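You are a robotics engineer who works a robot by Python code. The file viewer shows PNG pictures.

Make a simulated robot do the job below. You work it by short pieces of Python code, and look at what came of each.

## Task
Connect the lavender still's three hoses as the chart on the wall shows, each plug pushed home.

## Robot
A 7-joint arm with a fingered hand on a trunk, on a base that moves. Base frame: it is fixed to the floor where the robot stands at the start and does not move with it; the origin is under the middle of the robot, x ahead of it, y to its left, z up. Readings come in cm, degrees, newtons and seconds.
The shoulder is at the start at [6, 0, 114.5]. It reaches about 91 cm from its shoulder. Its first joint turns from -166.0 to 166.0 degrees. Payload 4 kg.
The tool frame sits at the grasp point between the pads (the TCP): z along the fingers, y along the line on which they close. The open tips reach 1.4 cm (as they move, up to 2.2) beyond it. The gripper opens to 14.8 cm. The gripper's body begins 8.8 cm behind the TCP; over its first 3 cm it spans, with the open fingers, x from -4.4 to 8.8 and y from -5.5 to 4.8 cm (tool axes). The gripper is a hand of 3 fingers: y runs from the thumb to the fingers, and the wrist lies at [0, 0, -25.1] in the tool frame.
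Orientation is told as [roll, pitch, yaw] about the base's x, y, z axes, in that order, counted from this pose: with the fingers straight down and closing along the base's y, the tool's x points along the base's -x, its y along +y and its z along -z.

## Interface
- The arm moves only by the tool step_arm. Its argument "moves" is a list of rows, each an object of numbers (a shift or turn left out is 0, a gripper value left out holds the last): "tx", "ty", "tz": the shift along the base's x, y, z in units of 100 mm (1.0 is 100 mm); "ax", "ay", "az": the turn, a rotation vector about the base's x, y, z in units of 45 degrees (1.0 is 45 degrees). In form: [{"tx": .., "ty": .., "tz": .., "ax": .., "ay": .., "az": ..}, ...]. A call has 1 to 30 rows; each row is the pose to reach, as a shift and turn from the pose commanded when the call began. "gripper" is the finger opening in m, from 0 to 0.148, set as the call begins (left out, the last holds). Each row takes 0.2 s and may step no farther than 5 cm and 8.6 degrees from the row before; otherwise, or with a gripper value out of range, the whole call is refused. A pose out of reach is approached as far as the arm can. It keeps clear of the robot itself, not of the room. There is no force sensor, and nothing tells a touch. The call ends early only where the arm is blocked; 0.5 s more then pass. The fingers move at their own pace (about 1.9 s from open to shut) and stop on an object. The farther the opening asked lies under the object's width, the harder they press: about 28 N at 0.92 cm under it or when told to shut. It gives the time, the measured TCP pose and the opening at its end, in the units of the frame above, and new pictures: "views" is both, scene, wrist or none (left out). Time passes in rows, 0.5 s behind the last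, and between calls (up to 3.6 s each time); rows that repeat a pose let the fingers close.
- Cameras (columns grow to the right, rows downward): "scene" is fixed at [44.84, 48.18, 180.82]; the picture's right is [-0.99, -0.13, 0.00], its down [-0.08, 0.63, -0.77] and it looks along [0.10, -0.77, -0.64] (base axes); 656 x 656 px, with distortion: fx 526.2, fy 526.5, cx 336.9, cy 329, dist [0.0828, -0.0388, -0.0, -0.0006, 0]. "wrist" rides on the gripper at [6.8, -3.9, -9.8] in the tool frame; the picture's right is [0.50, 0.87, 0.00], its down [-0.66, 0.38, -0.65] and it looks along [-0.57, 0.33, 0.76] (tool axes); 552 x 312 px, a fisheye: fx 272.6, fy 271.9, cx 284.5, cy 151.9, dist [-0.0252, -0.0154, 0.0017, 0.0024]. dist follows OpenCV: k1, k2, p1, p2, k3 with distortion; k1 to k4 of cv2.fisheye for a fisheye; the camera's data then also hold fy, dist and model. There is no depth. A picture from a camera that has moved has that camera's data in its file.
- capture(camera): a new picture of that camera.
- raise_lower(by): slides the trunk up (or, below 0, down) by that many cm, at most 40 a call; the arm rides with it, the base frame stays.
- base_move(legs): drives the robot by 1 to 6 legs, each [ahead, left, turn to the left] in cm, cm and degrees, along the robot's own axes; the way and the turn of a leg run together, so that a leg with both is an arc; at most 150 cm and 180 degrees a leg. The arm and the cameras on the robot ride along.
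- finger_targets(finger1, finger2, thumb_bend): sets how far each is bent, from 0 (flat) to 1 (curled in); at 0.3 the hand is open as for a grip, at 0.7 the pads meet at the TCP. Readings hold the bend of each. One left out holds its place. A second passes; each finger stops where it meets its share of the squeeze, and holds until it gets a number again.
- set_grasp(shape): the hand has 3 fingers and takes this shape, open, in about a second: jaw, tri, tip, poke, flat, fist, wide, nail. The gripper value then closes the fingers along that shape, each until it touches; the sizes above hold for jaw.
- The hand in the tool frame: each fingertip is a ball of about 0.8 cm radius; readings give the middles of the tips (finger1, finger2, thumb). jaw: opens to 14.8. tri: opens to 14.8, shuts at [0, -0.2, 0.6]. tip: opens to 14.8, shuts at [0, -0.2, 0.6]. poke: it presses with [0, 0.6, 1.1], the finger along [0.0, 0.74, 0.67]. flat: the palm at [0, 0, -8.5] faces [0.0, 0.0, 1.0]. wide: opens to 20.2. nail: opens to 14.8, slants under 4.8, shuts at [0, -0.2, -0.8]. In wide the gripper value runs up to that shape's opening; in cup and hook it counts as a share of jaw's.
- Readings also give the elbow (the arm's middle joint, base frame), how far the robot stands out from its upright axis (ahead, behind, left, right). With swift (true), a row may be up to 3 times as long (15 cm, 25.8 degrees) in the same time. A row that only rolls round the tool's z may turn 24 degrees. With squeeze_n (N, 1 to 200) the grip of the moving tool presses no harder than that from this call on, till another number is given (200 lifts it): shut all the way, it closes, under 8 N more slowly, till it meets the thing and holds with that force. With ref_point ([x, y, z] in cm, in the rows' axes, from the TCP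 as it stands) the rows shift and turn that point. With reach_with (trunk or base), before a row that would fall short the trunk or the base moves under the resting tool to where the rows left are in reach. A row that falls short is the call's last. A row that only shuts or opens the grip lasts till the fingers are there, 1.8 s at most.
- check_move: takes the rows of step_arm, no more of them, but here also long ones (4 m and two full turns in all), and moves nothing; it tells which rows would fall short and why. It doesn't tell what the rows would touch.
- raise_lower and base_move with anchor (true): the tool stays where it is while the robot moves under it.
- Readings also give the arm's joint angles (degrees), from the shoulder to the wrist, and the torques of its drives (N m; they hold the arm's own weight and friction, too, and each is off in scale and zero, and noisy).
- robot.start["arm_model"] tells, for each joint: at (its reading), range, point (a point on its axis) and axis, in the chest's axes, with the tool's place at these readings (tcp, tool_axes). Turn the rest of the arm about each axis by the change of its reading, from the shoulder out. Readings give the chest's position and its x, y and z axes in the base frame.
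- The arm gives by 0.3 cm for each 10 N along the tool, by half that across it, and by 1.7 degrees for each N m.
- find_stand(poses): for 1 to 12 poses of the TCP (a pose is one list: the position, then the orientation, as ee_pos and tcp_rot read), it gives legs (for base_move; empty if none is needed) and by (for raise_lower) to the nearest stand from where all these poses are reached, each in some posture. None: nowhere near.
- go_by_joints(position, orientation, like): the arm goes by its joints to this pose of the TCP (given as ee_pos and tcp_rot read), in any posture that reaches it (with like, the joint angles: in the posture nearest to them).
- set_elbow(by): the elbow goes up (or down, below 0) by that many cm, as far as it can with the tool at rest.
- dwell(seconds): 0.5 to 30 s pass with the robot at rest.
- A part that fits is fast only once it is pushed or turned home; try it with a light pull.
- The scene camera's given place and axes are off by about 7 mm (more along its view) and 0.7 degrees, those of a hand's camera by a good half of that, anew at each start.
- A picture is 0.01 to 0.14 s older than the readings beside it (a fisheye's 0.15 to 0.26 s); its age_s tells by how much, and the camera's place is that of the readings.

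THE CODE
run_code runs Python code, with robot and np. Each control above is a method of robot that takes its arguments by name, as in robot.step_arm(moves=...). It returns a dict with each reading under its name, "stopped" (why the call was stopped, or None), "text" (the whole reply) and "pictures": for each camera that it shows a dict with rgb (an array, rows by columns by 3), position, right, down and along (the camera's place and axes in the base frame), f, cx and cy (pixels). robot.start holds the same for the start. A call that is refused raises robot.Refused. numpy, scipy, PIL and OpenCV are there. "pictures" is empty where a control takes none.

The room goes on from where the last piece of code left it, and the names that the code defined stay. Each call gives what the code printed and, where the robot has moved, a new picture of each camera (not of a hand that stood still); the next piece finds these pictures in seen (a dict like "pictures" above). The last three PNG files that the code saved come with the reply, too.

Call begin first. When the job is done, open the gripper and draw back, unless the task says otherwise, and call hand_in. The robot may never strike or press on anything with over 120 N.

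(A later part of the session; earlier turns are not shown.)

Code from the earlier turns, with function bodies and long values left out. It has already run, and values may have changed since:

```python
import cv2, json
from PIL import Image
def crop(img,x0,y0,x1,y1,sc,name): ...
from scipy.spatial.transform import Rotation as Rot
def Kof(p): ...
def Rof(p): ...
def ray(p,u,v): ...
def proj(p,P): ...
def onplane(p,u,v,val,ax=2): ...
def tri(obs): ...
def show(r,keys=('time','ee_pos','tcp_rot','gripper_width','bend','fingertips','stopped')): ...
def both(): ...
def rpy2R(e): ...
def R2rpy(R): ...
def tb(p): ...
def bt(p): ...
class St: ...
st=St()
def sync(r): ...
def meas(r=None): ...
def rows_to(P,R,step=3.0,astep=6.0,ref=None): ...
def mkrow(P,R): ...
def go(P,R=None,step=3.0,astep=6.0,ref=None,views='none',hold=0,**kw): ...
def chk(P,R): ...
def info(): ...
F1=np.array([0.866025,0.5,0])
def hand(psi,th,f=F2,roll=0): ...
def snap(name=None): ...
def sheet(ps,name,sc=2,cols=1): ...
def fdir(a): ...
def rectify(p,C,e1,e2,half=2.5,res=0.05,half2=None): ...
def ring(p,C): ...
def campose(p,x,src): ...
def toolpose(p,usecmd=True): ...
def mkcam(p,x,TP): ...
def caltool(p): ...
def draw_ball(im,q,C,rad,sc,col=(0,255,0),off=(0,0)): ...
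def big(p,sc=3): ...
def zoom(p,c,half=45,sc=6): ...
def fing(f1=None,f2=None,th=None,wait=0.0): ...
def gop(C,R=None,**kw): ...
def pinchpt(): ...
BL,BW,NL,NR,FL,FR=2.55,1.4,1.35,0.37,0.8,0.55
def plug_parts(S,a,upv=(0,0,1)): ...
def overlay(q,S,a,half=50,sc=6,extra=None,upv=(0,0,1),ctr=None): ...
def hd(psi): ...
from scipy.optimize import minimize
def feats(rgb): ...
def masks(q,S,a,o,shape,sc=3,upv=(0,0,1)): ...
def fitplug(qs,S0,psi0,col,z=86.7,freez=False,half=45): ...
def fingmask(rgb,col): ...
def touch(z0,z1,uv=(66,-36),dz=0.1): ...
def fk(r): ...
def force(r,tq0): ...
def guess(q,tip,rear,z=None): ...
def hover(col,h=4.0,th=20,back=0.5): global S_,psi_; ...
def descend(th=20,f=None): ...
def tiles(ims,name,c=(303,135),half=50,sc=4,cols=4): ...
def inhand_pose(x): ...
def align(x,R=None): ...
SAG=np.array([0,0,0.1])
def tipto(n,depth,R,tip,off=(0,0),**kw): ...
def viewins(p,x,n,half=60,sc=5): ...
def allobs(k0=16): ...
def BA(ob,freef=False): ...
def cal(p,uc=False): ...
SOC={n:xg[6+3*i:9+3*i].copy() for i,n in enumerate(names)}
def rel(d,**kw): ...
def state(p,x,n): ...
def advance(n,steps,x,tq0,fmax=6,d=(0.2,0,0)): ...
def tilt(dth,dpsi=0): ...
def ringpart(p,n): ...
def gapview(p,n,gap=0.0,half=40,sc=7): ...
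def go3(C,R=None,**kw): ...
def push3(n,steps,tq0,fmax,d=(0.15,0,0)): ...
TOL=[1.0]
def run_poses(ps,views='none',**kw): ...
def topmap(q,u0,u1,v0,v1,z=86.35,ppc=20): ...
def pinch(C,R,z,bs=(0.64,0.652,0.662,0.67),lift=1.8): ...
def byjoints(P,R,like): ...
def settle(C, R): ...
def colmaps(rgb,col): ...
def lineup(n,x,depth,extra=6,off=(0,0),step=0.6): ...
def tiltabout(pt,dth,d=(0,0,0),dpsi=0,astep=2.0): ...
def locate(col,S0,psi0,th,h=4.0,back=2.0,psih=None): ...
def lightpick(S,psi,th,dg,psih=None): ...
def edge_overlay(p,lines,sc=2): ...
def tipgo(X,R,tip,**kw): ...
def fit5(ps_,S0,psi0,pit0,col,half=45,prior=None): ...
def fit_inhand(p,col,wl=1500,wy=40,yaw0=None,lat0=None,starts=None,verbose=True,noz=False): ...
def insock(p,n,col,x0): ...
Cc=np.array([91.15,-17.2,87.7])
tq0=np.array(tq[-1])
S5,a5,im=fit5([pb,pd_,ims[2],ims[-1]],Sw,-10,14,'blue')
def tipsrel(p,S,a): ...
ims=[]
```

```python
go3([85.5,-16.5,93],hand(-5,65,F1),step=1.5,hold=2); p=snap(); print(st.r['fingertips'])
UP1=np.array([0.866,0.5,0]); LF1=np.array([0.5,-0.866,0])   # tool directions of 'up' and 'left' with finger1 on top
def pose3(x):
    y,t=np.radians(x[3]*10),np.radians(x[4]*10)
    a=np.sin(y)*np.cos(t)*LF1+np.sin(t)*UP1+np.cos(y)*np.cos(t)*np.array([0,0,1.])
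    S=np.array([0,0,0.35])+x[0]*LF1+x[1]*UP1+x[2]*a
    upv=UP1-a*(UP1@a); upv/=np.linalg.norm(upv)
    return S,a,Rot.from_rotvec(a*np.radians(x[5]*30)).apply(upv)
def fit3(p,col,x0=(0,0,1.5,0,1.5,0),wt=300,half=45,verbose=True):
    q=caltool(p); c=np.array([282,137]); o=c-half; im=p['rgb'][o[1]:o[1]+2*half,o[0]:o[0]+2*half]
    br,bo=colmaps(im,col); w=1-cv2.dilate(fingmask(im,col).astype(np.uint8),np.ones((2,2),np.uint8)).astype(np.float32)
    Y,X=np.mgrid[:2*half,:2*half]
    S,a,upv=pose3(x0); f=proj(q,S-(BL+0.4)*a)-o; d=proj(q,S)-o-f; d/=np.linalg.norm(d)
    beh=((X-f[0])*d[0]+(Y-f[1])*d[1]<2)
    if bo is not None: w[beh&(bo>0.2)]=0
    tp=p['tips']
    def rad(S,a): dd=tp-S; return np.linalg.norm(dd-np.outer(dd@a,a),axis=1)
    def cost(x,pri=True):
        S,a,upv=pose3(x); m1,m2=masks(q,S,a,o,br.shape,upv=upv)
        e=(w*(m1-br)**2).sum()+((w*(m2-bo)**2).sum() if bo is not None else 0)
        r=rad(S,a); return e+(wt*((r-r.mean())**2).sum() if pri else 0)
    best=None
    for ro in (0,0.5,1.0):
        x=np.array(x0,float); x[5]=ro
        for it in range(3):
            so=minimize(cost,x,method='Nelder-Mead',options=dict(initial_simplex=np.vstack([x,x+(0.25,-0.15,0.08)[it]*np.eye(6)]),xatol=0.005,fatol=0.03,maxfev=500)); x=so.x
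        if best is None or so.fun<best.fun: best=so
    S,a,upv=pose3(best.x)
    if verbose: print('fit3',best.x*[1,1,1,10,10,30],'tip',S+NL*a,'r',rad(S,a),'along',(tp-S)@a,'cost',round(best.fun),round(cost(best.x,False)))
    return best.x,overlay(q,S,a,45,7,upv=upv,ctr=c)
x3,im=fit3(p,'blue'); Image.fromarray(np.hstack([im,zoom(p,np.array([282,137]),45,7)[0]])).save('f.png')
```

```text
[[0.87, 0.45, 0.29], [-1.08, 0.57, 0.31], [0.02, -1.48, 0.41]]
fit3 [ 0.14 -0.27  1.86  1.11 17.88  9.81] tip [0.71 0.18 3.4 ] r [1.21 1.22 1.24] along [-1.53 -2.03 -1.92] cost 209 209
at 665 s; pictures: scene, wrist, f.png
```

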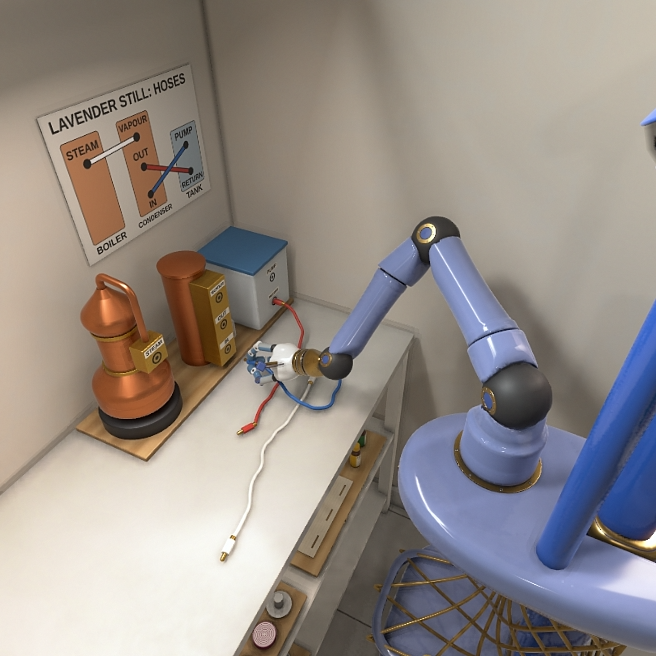

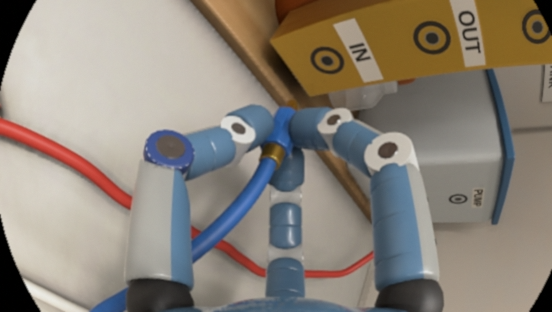

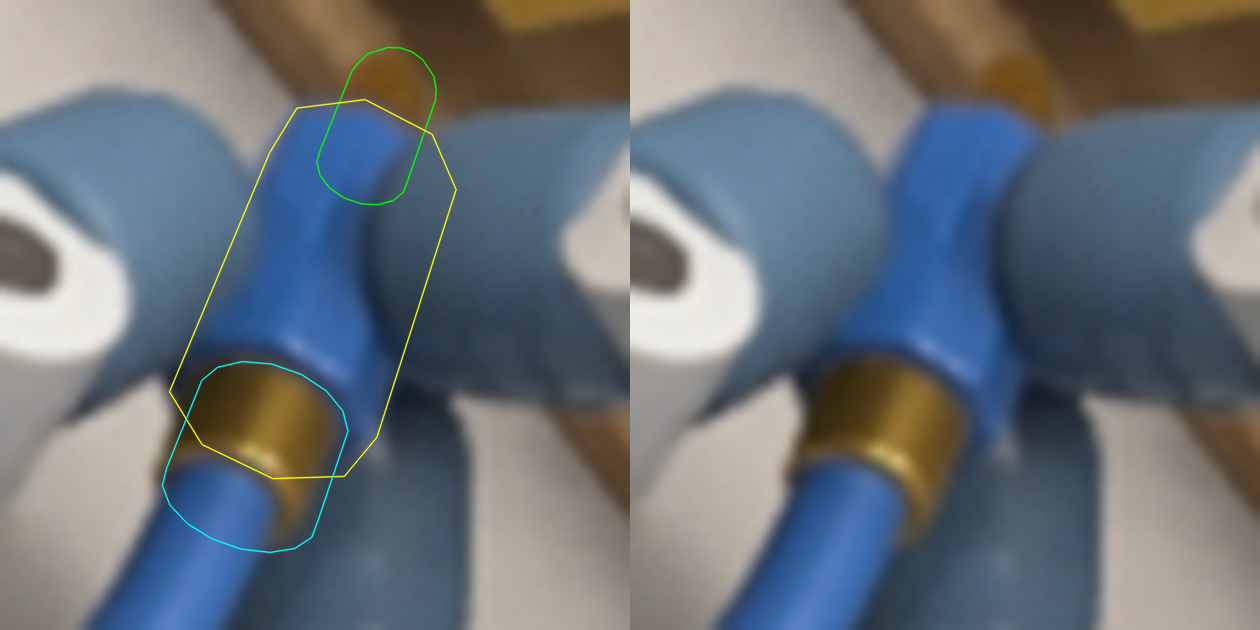

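```python
print(SAG)
def R_for(x,dpitch=0,dyaw=0):
    S,a,upv=pose3(x); R=hand(0,90-x[4]*10,F1); cur=R@a; tg=bt([np.cos(np.radians(dpitch))*np.cos(np.radians(dyaw)),np.sin(np.radians(dyaw)),np.sin(np.radians(dpitch))]); tg/=np.linalg.norm(tg)
    ax=np.cross(cur,tg); n=np.linalg.norm(ax)
    return (Rot.from_rotvec(ax/n*np.arcsin(n)).as_matrix() if n>1e-6 else np.eye(3))@R, S+NL*a
def state3(p,x,n):
    S,a,upv=pose3(x); P,R=toolpose(p,False); return tb(P+R@(S+NL*a))-SOC[n],np.degrees(tb(R@a)[1:])
def view3(p,x,n,half=45,sc=6):
    S,a,upv=pose3(x); q=cal(p)
    def ex(z,o,sc):
        t=np.linspace(0,2*np.pi,40)
        for r_ in (1.13,0.4):
            uv=proj(q,bt(SOC[n]+r_*np.stack([0*t,np.cos(t),np.sin(t)],1))); cv2.polylines(z,[np.round((uv-o+0.5)*sc-0.5).astype(np.int32)],True,(255,0,255),1,cv2.LINE_AA)
    c=np.array([288,122])
    return np.vstack([overlay(caltool(p),S,a,half,sc,extra=ex,upv=upv,ctr=c),zoom(p,c,half,sc)[0]])
Ri,tip=R_for(x3)
tipto('IN',-2.5,Ri,tip,step=1.5,astep=3,hold=1); p1=snap()
tipto('IN',-1.0,Ri,tip,step=0.5,hold=2); p2=snap()
for p in (p1,p2):
    X,im=ringpart(p,'IN'); print('ring',X-SOC['IN'],state3(p,x3,'IN'))
x3b,im=fit3(p2,'blue',x3)
Image.fromarray(np.hstack([view3(p1,x3,'IN'),view3(p2,x3,'IN')])).save('f.png')
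```

```text
[0.  0.  0.1]
ring [0.   0.07 0.19] (array([-2.48,  0.01,  0.07]), array([-0.4 , -0.12]))
ring [ 0.   -0.04  0.07] (array([-1.04, -0.01,  0.03]), array([-0.27, -0.13]))
fit3 [ 0.18 -0.23  1.84  3.4  19.86  7.65] tip [0.91 0.12 3.34] r [1.25 1.17 1.22] along [-1.45 -2.01 -1.89] cost 938 937
at 667 s; pictures: scene, wrist, f.png
```

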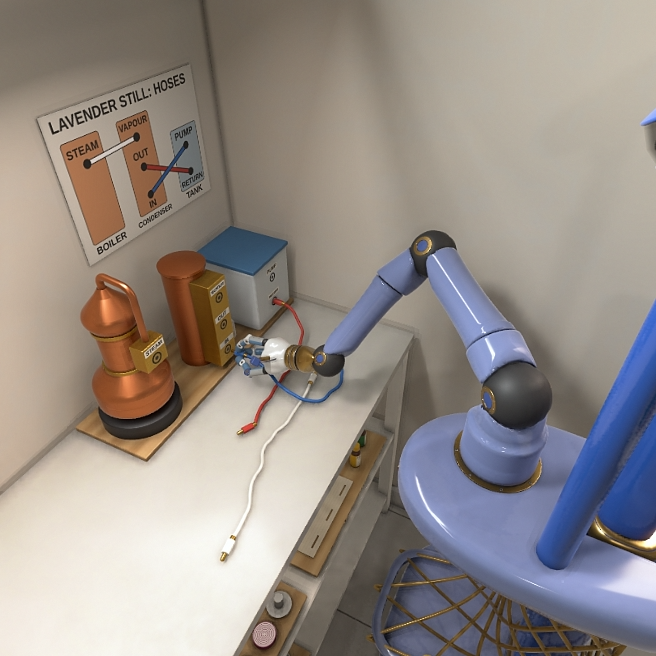

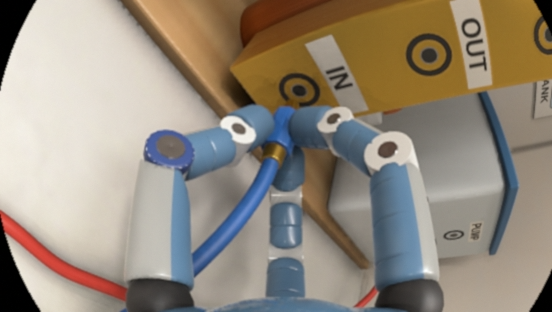

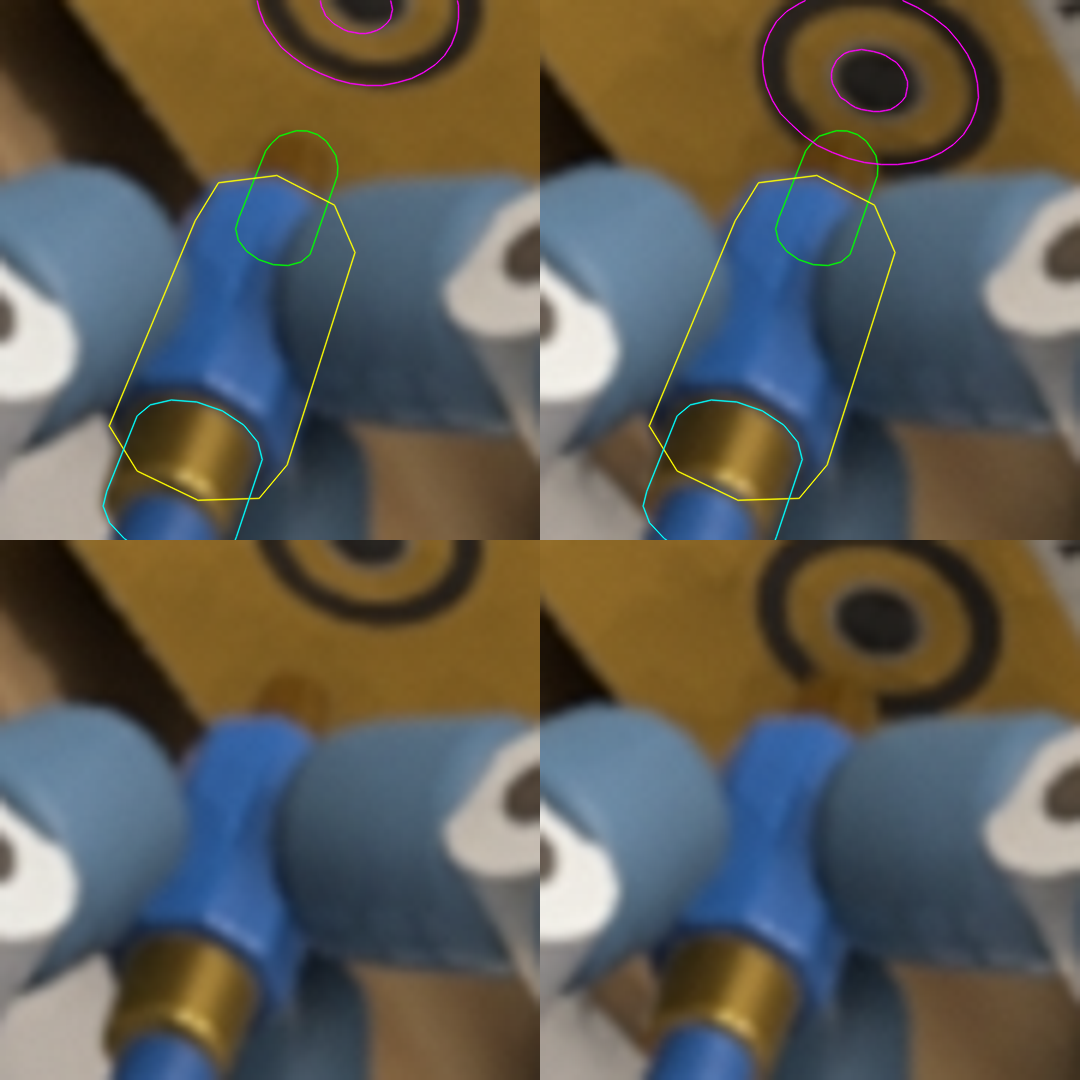

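```python
def feed(n,x,steps,tq0,fmax,d=0.2,flat=8):
    out=[]
    for k in range(steps):
        rel([d,0,0],hold=1); p=snap(); F=force(st.r,tq0); out.append(p); p['F']=F
        s_,a_=state3(p,x,n); print(k,'tip',s_,a_,'F',F.round(1),'err',tb(meas()[0]-st.P),np.array(st.r['fingertips']).mean(0),st.r['gripper_width'])
        if -F[0]>fmax or np.hypot(F[1],F[2])>flat: break
    return out
go(st.P,hold=2,gripper=0.0)
tipto('IN',-0.6,Ri,tip,off=(-0.06,0.08),step=0.3,hold=1); tq=[st.r['joint torques']]
rel([0.2,0,0],hold=1); tq.append(st.r['joint torques']); tq0=np.mean(tq,0)
TOL[0]=2.0
ims=feed('IN',x3,6,tq0,8)
tiles(ims,'t.png',c=(288,122),half=45,sc=5,cols=3)
```

```text
0 tip [-0.11  0.01  0.05] [-0.3  -0.17] F [-0.5  0.2  0.1] err [ 0.06  0.11 -0.19] [-0.01 -0.11  0.34] 1.95
1 tip [-0.   -0.04  0.11] [-0.36 -0.07] F [-2.1 -0.3  1. ] err [-0.11 -0.02 -0.11] [-0.01 -0.11  0.34] 1.95
2 tip [ 0.24 -0.07  0.13] [-0.29 -0.06] F [-1.6  0.3  1.7] err [ 0.05  0.03 -0.09] [-0.01 -0.11  0.34] 1.96
3 tip [0.34 0.01 0.19] [-0.28  0.02] F [-3.4  0.5  2.5] err [-0.07  0.05 -0.07] [-0.01 -0.11  0.34] 2.0
4 tip [ 0.55 -0.01  0.21] [-0.2 -0.1] F [-3.1  0.5  1.5] err [-0.15  0.13 -0.01] [-0.01 -0.11  0.34] 2.03
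5 tip [ 0.55 -0.01  0.24] [-0.24 -0.09] F [-5.6 -0.2  2.4] err [-0.33  0.04  0.  ] [-0.01 -0.11  0.34] 2.03
at 672 s; pictures: scene, wrist, t.png
```

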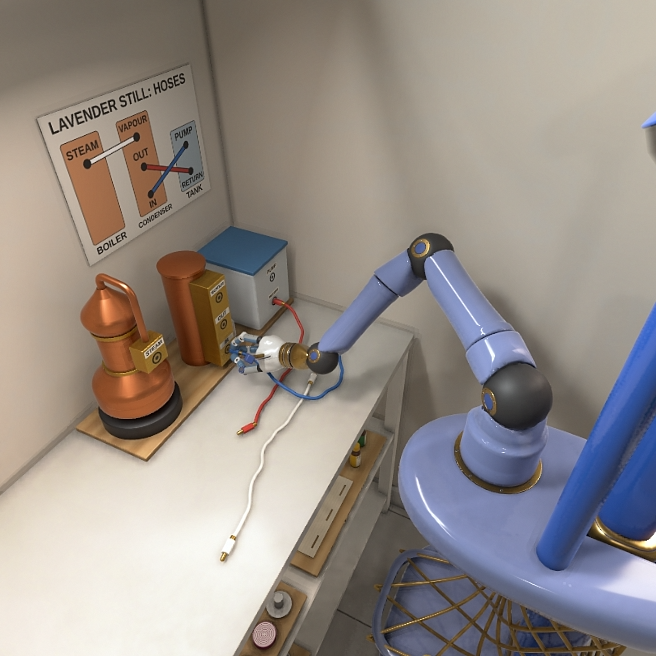

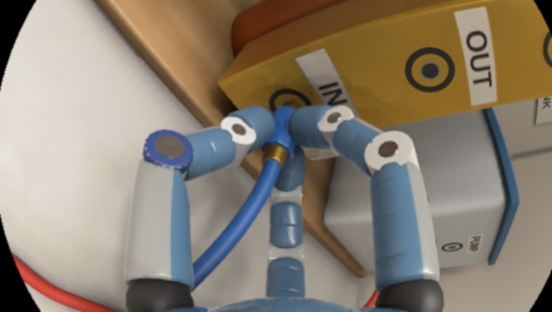

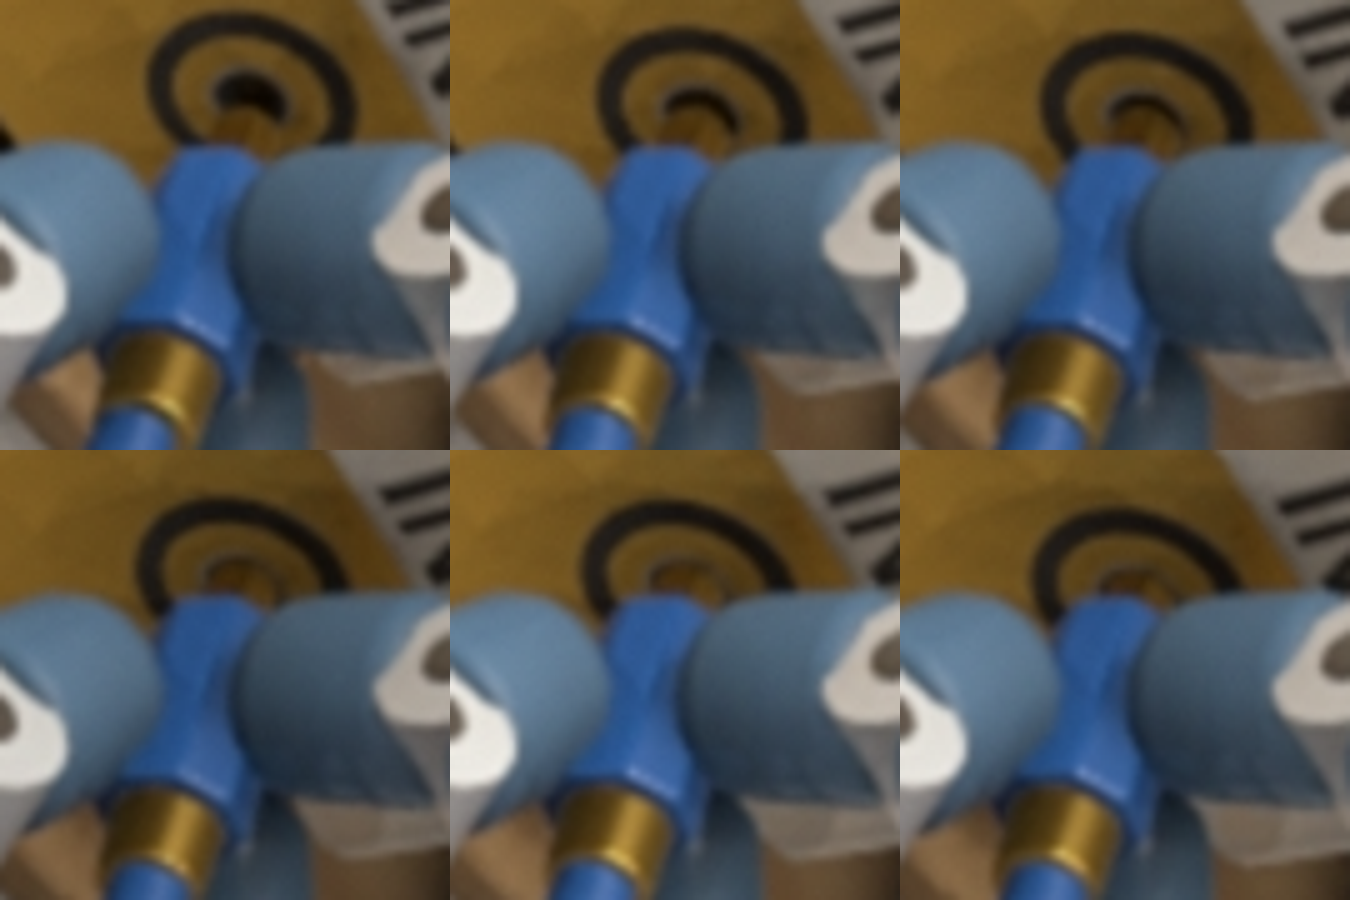

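```python
rel([0,0,0.1],hold=1)
ims=feed('IN',x3,10,tq0,24)
tiles(ims,'t.png',c=(288,128),half=45,sc=4,cols=5)
```

```text
0 tip [ 0.81 -0.02  0.2 ] [-0.37 -0.06] F [-6.6 -0.1  2.9] err [-0.23  0.06 -0.18] [ 0.01 -0.14  0.33] 2.05
1 tip [ 0.88 -0.09  0.26] [-0.26 -0.19] F [-7.9  0.5  1.1] err [-0.4   0.03 -0.14] [ 0.03 -0.17  0.34] 2.07
2 tip [0.91 0.03 0.17] [-0.24 -0.16] F [-14.3   0.3   2.7] err [-0.56  0.06 -0.1 ] [ 0.05 -0.18  0.31] 2.12
3 tip [ 1.   -0.04  0.23] [-0.24 -0.21] F [-15.7   0.3   2.2] err [-0.69  0.05 -0.1 ] [ 0.05 -0.18  0.31] 2.13
4 tip [ 1.01 -0.04  0.25] [-0.23 -0.24] F [-20.7   1.3   3.2] err [-0.83 -0.01 -0.07] [ 0.07 -0.15  0.24] 2.15
5 tip [ 1.08 -0.02  0.26] [-0.16 -0.23] F [-20.2   0.9   1.6] err [-0.94 -0.03 -0.04] [ 0.05 -0.13  0.24] 2.2
6 tip [ 1.2  -0.07  0.29] [-0.16 -0.19] F [-26.9   0.8   3.4] err [-1.1  -0.03 -0.03] [ 0.09 -0.13  0.23] 2.21
at 677 s; pictures: scene, wrist, t.png
```

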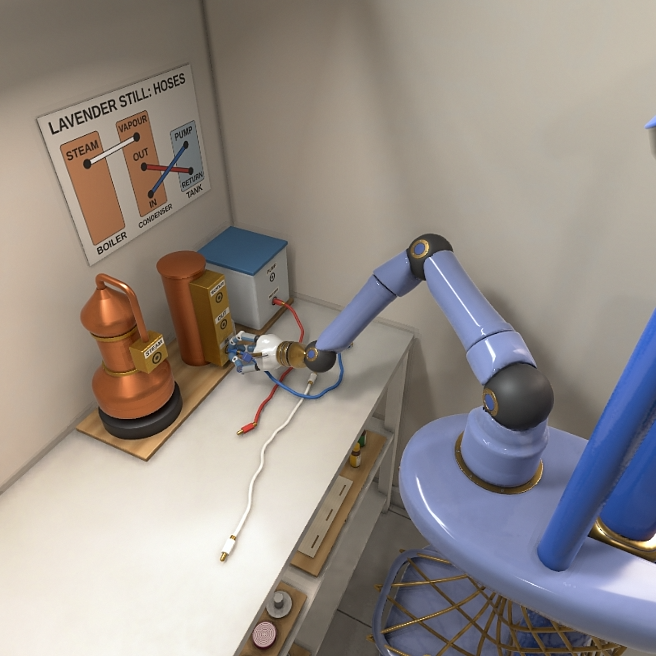

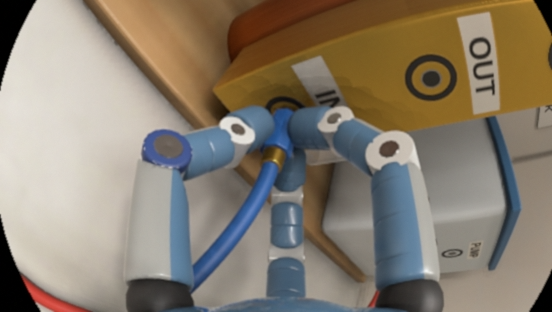

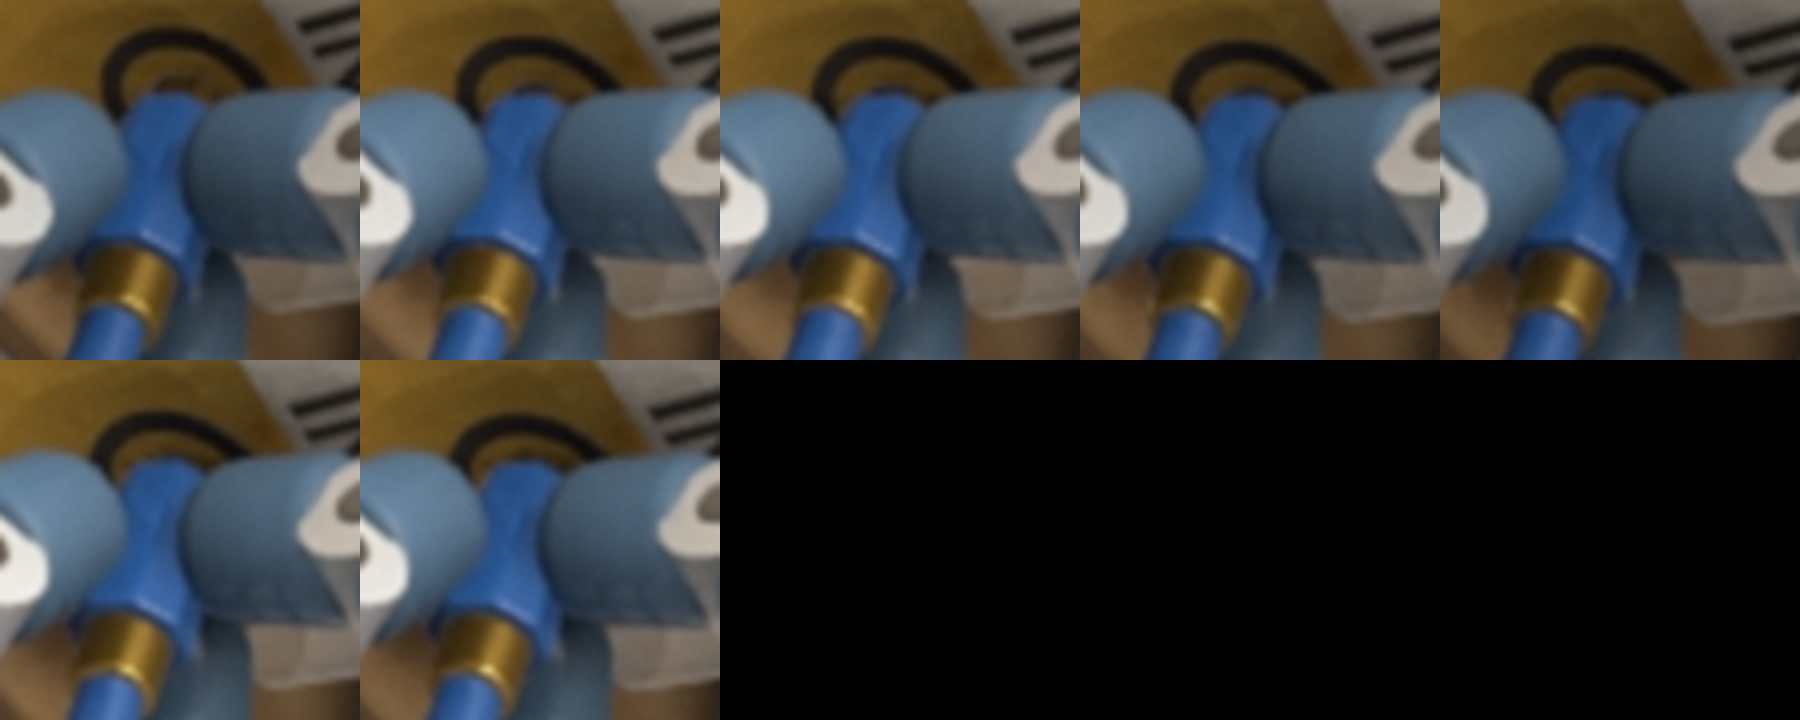

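```python
ims2=feed('IN',x3,2,tq0,36)
def edge_gap(p):
    # pixel rows of the ring's top and of the plug body's front edge
    g=p['rgb'].astype(float); col=g[85:125,283:287].mean(1); L=col.mean(1)
    i=L[:24].argmin(); w=np.clip(np.median(L[:8])*0.7-L,0,None)*(abs(np.arange(40)-i)<4); yr=(w*np.arange(40)).sum()/w.sum()
    b=(col[:,2]-col[:,0]); j=np.argmax(b>20); yb=j-1+(20-b[j-1])/(b[j]-b[j-1])
    return round(yr,2),round(yb,2),round(yb-yr,2)
for p in ims+ims2: print(p['F'].round(1),edge_gap(p))
tiles(ims[-2:]+ims2,'t.png',c=(288,122),half=35,sc=6,cols=4)
```

```text
0 tip [ 1.18 -0.    0.25] [-0.06 -0.23] F [-28.    0.7   1.6] err [-1.27  0.07 -0.11] [ 0.09 -0.13  0.23] 2.23
1 tip [1.23 0.   0.26] [-0.06 -0.24] F [-31.3   0.2   2.1] err [-1.42  0.08 -0.1 ] [ 0.04 -0.14  0.25] 2.23
[-6.6 -0.1  2.9] (np.float64(6.96), np.float64(20.76), np.float64(13.8))
[-7.9  0.5  1.1] (np.float64(9.19), np.float64(20.62), np.float64(11.42))
[-14.3   0.3   2.7] (np.float64(9.6), np.float64(20.58), np.float64(10.98))
[-15.7   0.3   2.2] (np.float64(10.49), np.float64(20.87), np.float64(10.37))
[-20.7   1.3   3.2] (np.float64(11.76), np.float64(21.3), np.float64(9.54))
[-20.2   0.9   1.6] (np.float64(13.01), np.float64(22.12), np.float64(9.11))
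[-26.9   0.8   3.4] (np.float64(13.86), np.float64(22.68), np.float64(8.82))
[-28.    0.7   1.6] (np.float64(14.39), np.float64(23.09), np.float64(8.7))
[-31.3   0.2   2.1] (np.float64(14.99), np.float64(23.28), np.float64(8.29))
at 678 s; pictures: scene, wrist, t.png
```

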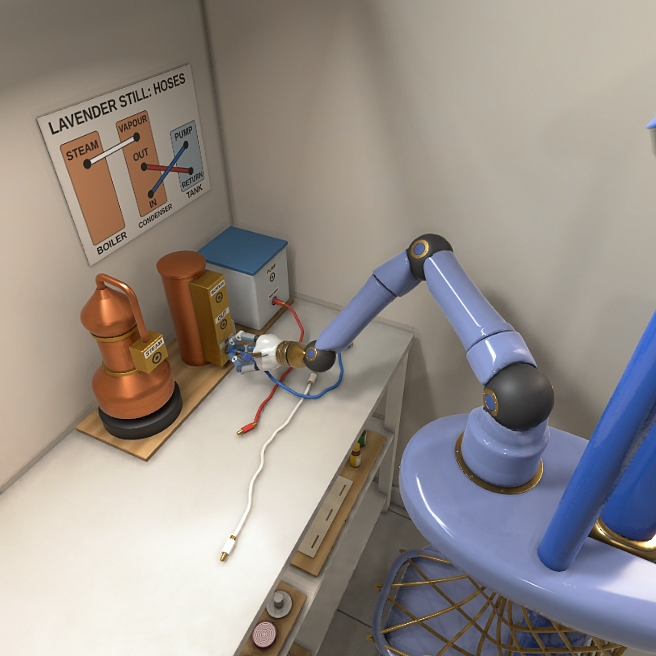

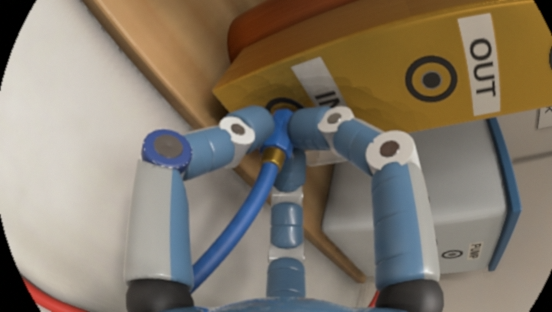

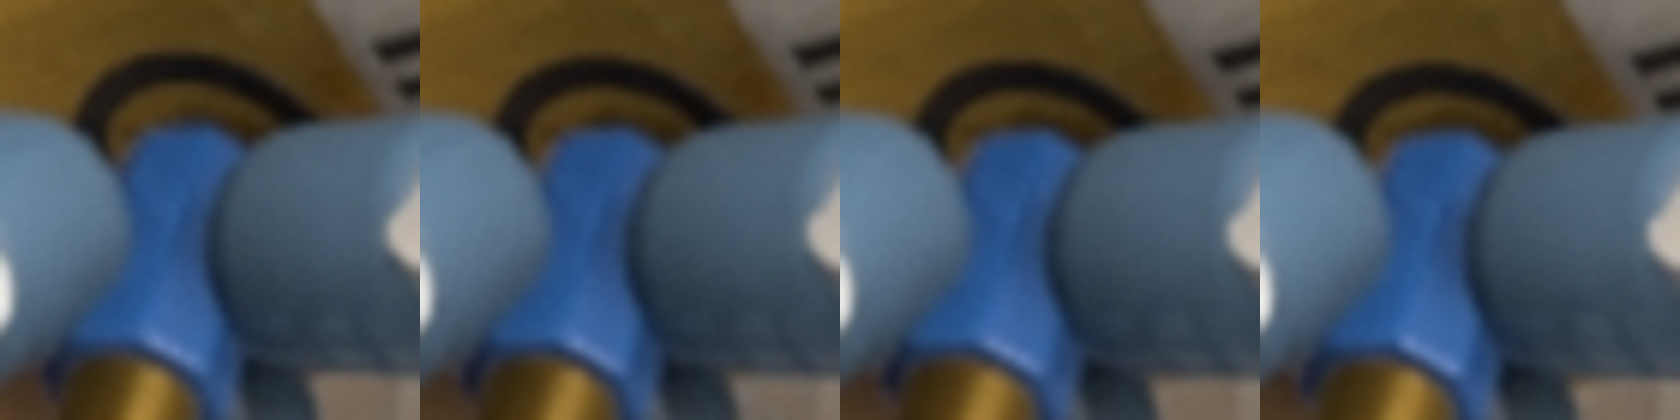

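```python
rel([-1.35,0,0],step=0.35,hold=2); p=snap(); print(force(st.r,tq0).round(1),edge_gap(p)); ims=[p]
go(st.P,hold=3,gripper=0.03); p=snap(); print(force(st.r,tq0).round(1),edge_gap(p),st.r['fingertips']); ims.append(p)
tiles(ims,'t.png',c=(284,132),half=48,sc=7,cols=2)
def gapfit(p,n,col,half=50):
    q=cal(p); X,_=ringpart(p,n)
    c=np.round(proj(q,bt(SOC[n]-[1.4,0,0]))).astype(int); o=c-half; im=q['rgb'][o[1]:o[1]+2*half,o[0]:o[0]+2*half]
    br,bo=colmaps(im,col); w=1-cv2.dilate(fingmask(im,col).astype(np.uint8),np.ones((2,2),np.uint8)).astype(np.float32)
    Y,Xg=np.mgrid[:2*half,:2*half]; f=proj(q,bt(X-[BL+0.6,0,0]))-o; d=proj(q,bt(X))-o-f; d/=np.linalg.norm(d)
    s=(Xg-f[0])*d[0]+(Y-f[1])*d[1]; wb=w*(np.hypot(Xg-f[0],Y-f[1])<20)*((s<12)|0)
    if bo is not None: w=w*~((s<2)&(bo>0.2))
    def pose(x):
        a=np.array([1,x[1]*0.1,x[2]*0.1]); a/=np.linalg.norm(a); return X-x[0]*a,a,Rot.from_rotvec(a*x[3]).apply([0,0,1.])
    def cost(x):
        S,a,upv=pose(x); m1,m2=masks(q,bt(S),bt(a),o,br.shape,upv=bt(upv))
        return (wb*(m1-br)**2).sum()*(0.0 if bo is not None else 1)+((w*(m2-bo)**2).sum() if bo is not None else 0)+5*(x[1]**2+x[2]**2)
    best=None
    for ro in (0,0.26,0.52):
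        x=np.array([0.2,0,0,ro])
        for it in range(2):
            so=minimize(cost,x,method='Nelder-Mead',options=dict(initial_simplex=np.vstack([x,x+0.2/(it+1)*np.eye(4)]),xatol=0.005,fatol=0.03)); x=so.x
        if best is None or so.fun<best.fun: best=so
    S,a,upv=pose(best.x); print('gap',round(best.x[0],2),'yaw,pitch',np.degrees(a[1:]).round(1),'ring',X-SOC[n],round(best.fun))
    def ex(z,o,sc):
        t=np.linspace(0,2*np.pi,40); uv=proj(q,bt(X+1.13*np.stack([0*t,np.cos(t),np.sin(t)],1))); cv2.polylines(z,[np.round((uv-o+0.5)*sc-0.5).astype(np.int32)],True,(255,0,255),1,cv2.LINE_AA)
    return overlay(q,bt(S),bt(a),48,7,extra=ex,upv=bt(upv))
Image.fromarray(gapfit(p,'IN','blue')).save('f.png')
```

```text
[-5.8  1.4  0.3] (np.float64(13.08), np.float64(21.81), np.float64(8.73))
[-1.5  0.1  0.5] (np.float64(14.58), np.float64(23.1), np.float64(8.53)) [[1.28, 0.6, 0.34], [-1.07, 0.83, 0.24], [0.01, -1.94, 0.29]]
gap 0.26 yaw,pitch [ 0.4 -0.9] ring [ 0.   -0.04  0.08] 14
at 681 s; pictures: scene, wrist, t.png, f.png
```

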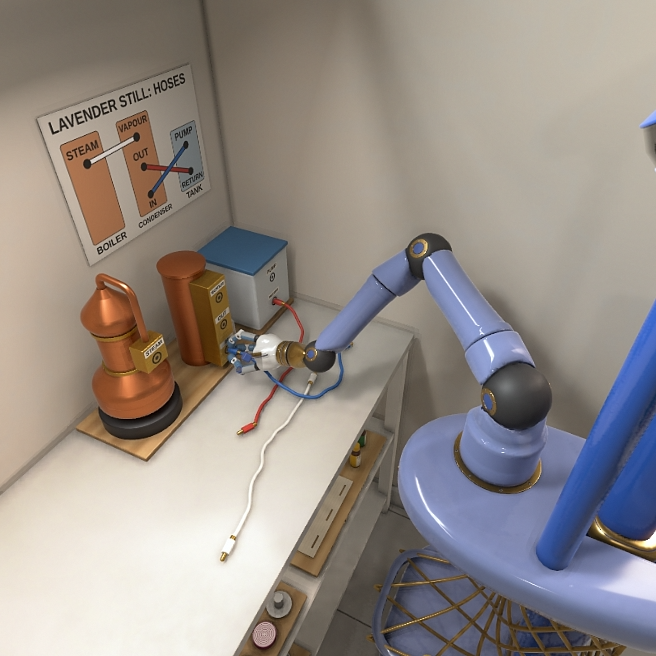

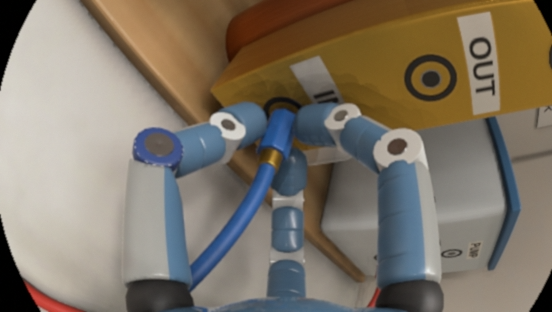

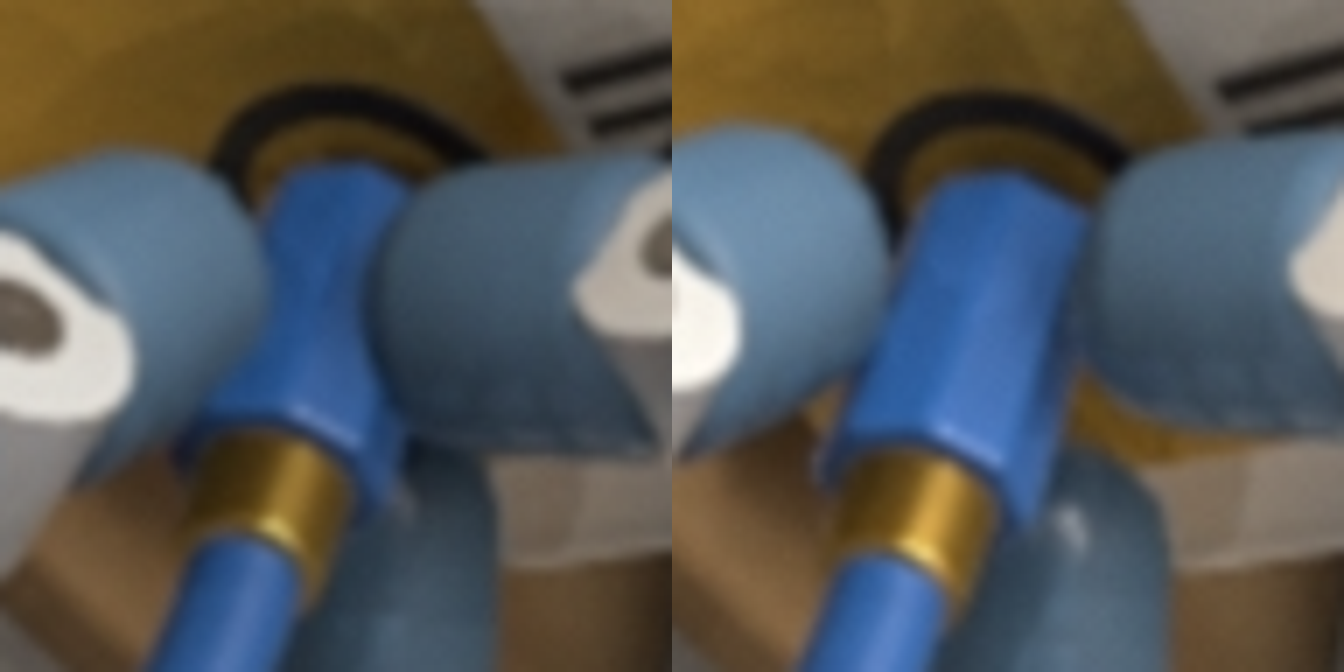

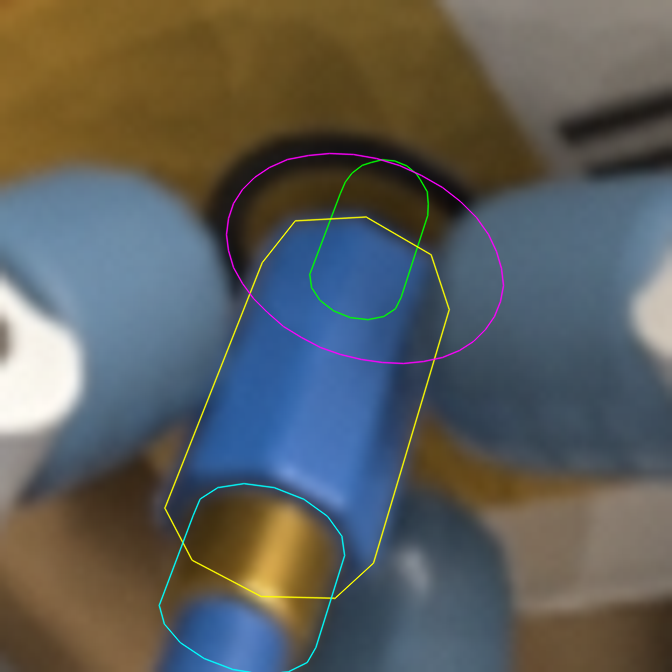

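```python
go(st.P,hold=2)
R3=hand(0,80,F1)
go3(SOC['IN']+[-2.1,-0.03,0.17],R3,step=0.3,astep=3,hold=2); p0=snap(); print(edge_gap(p0),st.r['fingertips'])
tq=[st.r['joint torques']]; go(st.P,hold=1); tq.append(st.r['joint torques']); tq0=np.mean(tq,0)
go(st.P,hold=3,gripper=0.02); go(st.P,hold=4,gripper=0.0); p1=snap(); print(edge_gap(p1),force(st.r,tq0).round(1),st.r['fingertips'])
def push4(n,steps,tq0,fmax,d=0.2,comply=0.02):
    out=[]; F=force(st.r,tq0)
    for k in range(steps):
        rel([d,np.clip(comply*F[1],-0.08,0.08),np.clip(comply*F[2],-0.08,0.08)],hold=1); p=snap(); F=force(st.r,tq0); p['F']=F; out.append(p); P,R=toolpose(p,False); m=np.array(st.r['fingertips']).mean(0)
        print(k,'tips-soc',tb(P+R@m)-SOC[n],'F',F.round(1),'err',tb(meas()[0]-st.P),st.r['gripper_width'],[float(v) for v in edge_gap(p)])
        if -F[0]>fmax: break
    return out
ims=push4('IN',9,tq0,30)
tiles([p0,p1]+ims,'t.png',c=(285,122),half=40,sc=4,cols=6)
```

```text
(np.float64(11.85), np.float64(20.72), np.float64(8.87)) [[1.96, 1.16, 0.53], [-2.07, 1.08, 0.6], [0.12, -2.21, 0.49]]
(np.float64(12.05), np.float64(21.58), np.float64(9.52)) [ 1.3 -0.4  1.6] [[1.06, 0.69, 0.56], [-1.01, 0.6, 0.46], [0.02, -1.29, 0.5]]
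0 tips-soc [-2.01 -0.03  0.21] F [-2.8 -0.  -0.1] err [-0.07 -0.04 -0.03] 1.14 [12.36, 21.51, 9.16]
1 tips-soc [-1.98 -0.02  0.22] F [-6.5  0.2  0.4] err [-0.23 -0.03 -0.02] 1.16 [13.0, 22.08, 9.08]
2 tips-soc [-1.99  0.06  0.26] F [-9.5  0.2 -0.2] err [-0.36  0.08 -0.06] 1.17 [13.14, 22.29, 9.16]
3 tips-soc [-1.97  0.07  0.27] F [-12.5  -0.3  -0.3] err [-0.55  0.09 -0.05] 1.19 [13.48, 22.42, 8.95]
4 tips-soc [-1.72  0.01  0.36] F [-14.2   0.7   0.2] err [-0.56 -0.02  0.08] 1.19 [15.86, 22.33, 6.47]
5 tips-soc [-1.53  0.08  0.22] F [-12.8   0.   -0.6] err [-0.6   0.06 -0.14] 1.2 [17.17, 22.44, 5.27]
6 tips-soc [-1.48  0.09  0.19] F [-16.6  -0.2   0.2] err [-0.76  0.06 -0.15] 1.26 [18.51, 22.92, 4.41]
7 tips-soc [-1.4  -0.07  0.19] F [-20.3  -0.3  -0.4] err [-0.86 -0.06 -0.13] 1.28 [18.73, 23.4, 4.67]
8 tips-soc [-1.42 -0.03  0.21] F [-25.7  -0.4  -0.2] err [-1.01 -0.06 -0.11] 1.33 [19.45, 23.96, 4.51]
at 692 s; pictures: scene, wrist, t.png
```

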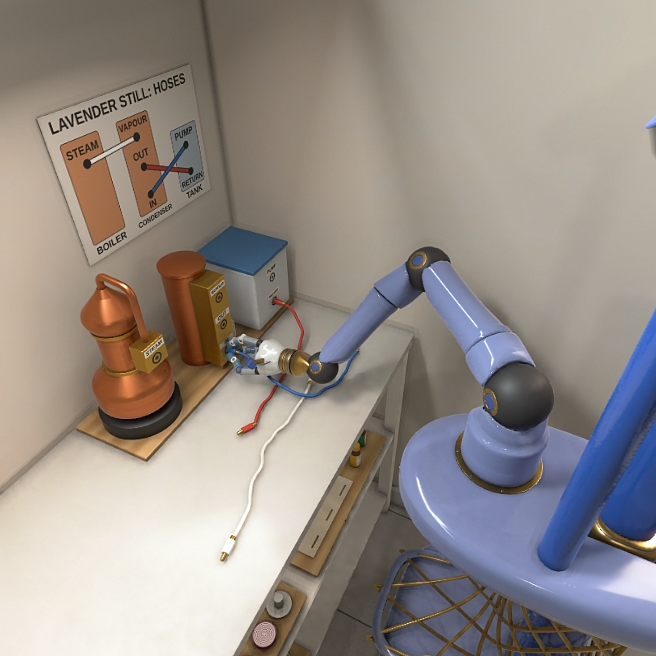

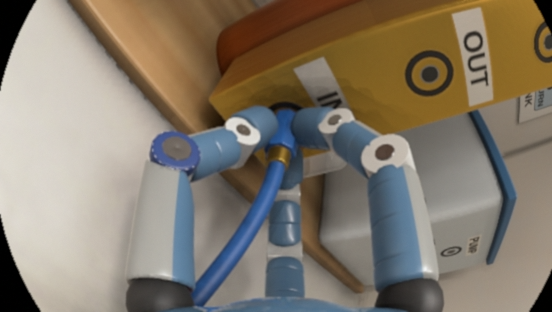

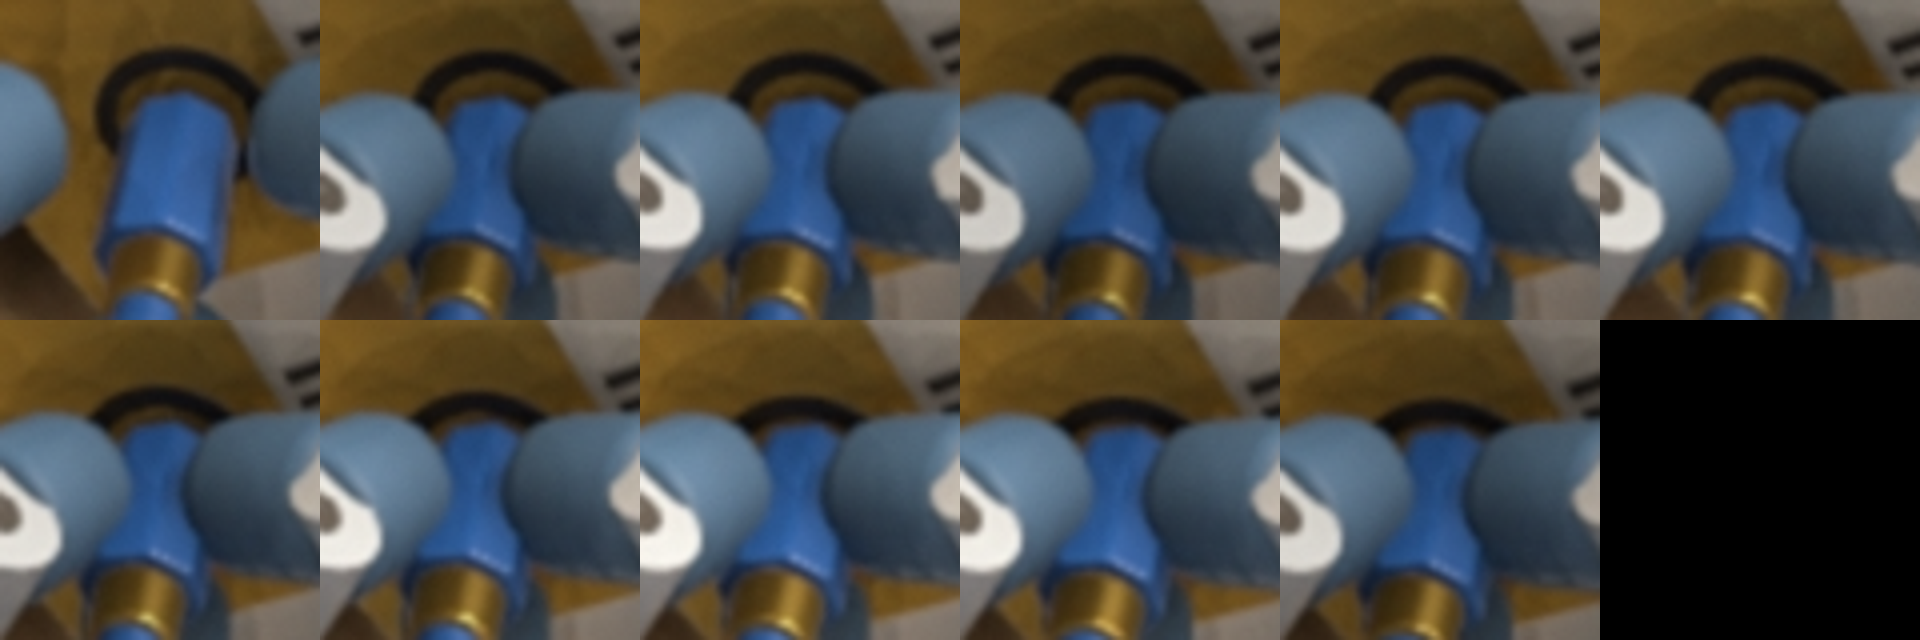

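```python
ims=push4('IN',2,tq0,32)
def unload(tq0,target=0.0):
    for k in range(6):
        F=force(st.r,tq0)
        if abs(F[0]-target)<2.0: break
        rel([np.clip((F[0]-target)/24,-0.5,0.3),0,0],step=0.3,hold=1)
    print('unloaded',force(st.r,tq0).round(1))
unload(tq0); p0=snap(); print(edge_gap(p0))
unload(tq0,6.0); p1=snap(); print(edge_gap(p1))
unload(tq0,-12); unload(tq0,-2); p2=snap(); print(edge_gap(p2))
go(st.P,hold=6,gripper=0.04); p3=snap(); print(edge_gap(p3))
TOL[0]=1.0
tiles([p0,p1,p2,p3],'t.png',c=(285,122),half=40,sc=6,cols=4)
```

```text
0 tips-soc [-1.4   0.02  0.25] F [-28.7  -0.9  -0.4] err [-1.19  0.05 -0.03] 1.32 [19.53, 24.16, 4.63]
1 tips-soc [-1.34 -0.01  0.16] F [-35.6  -0.8   1.7] err [-1.36  0.07 -0.02] 1.4 [19.88, 24.41, 4.53]
unloaded [-1.5  0.1  0.3]
(np.float64(17.9), np.float64(22.81), np.float64(4.91))
unloaded [4.8 1.2 0.7]
(np.float64(16.99), np.float64(22.22), np.float64(5.22))
unloaded [-12.3  -0.4   1.4]
unloaded [-1.5  0.4  3.3]
(np.float64(18.18), np.float64(23.05), np.float64(4.87))
(np.float64(18.19), np.float64(23.49), np.float64(5.29))
at 704 s; pictures: scene, wrist, t.png
```

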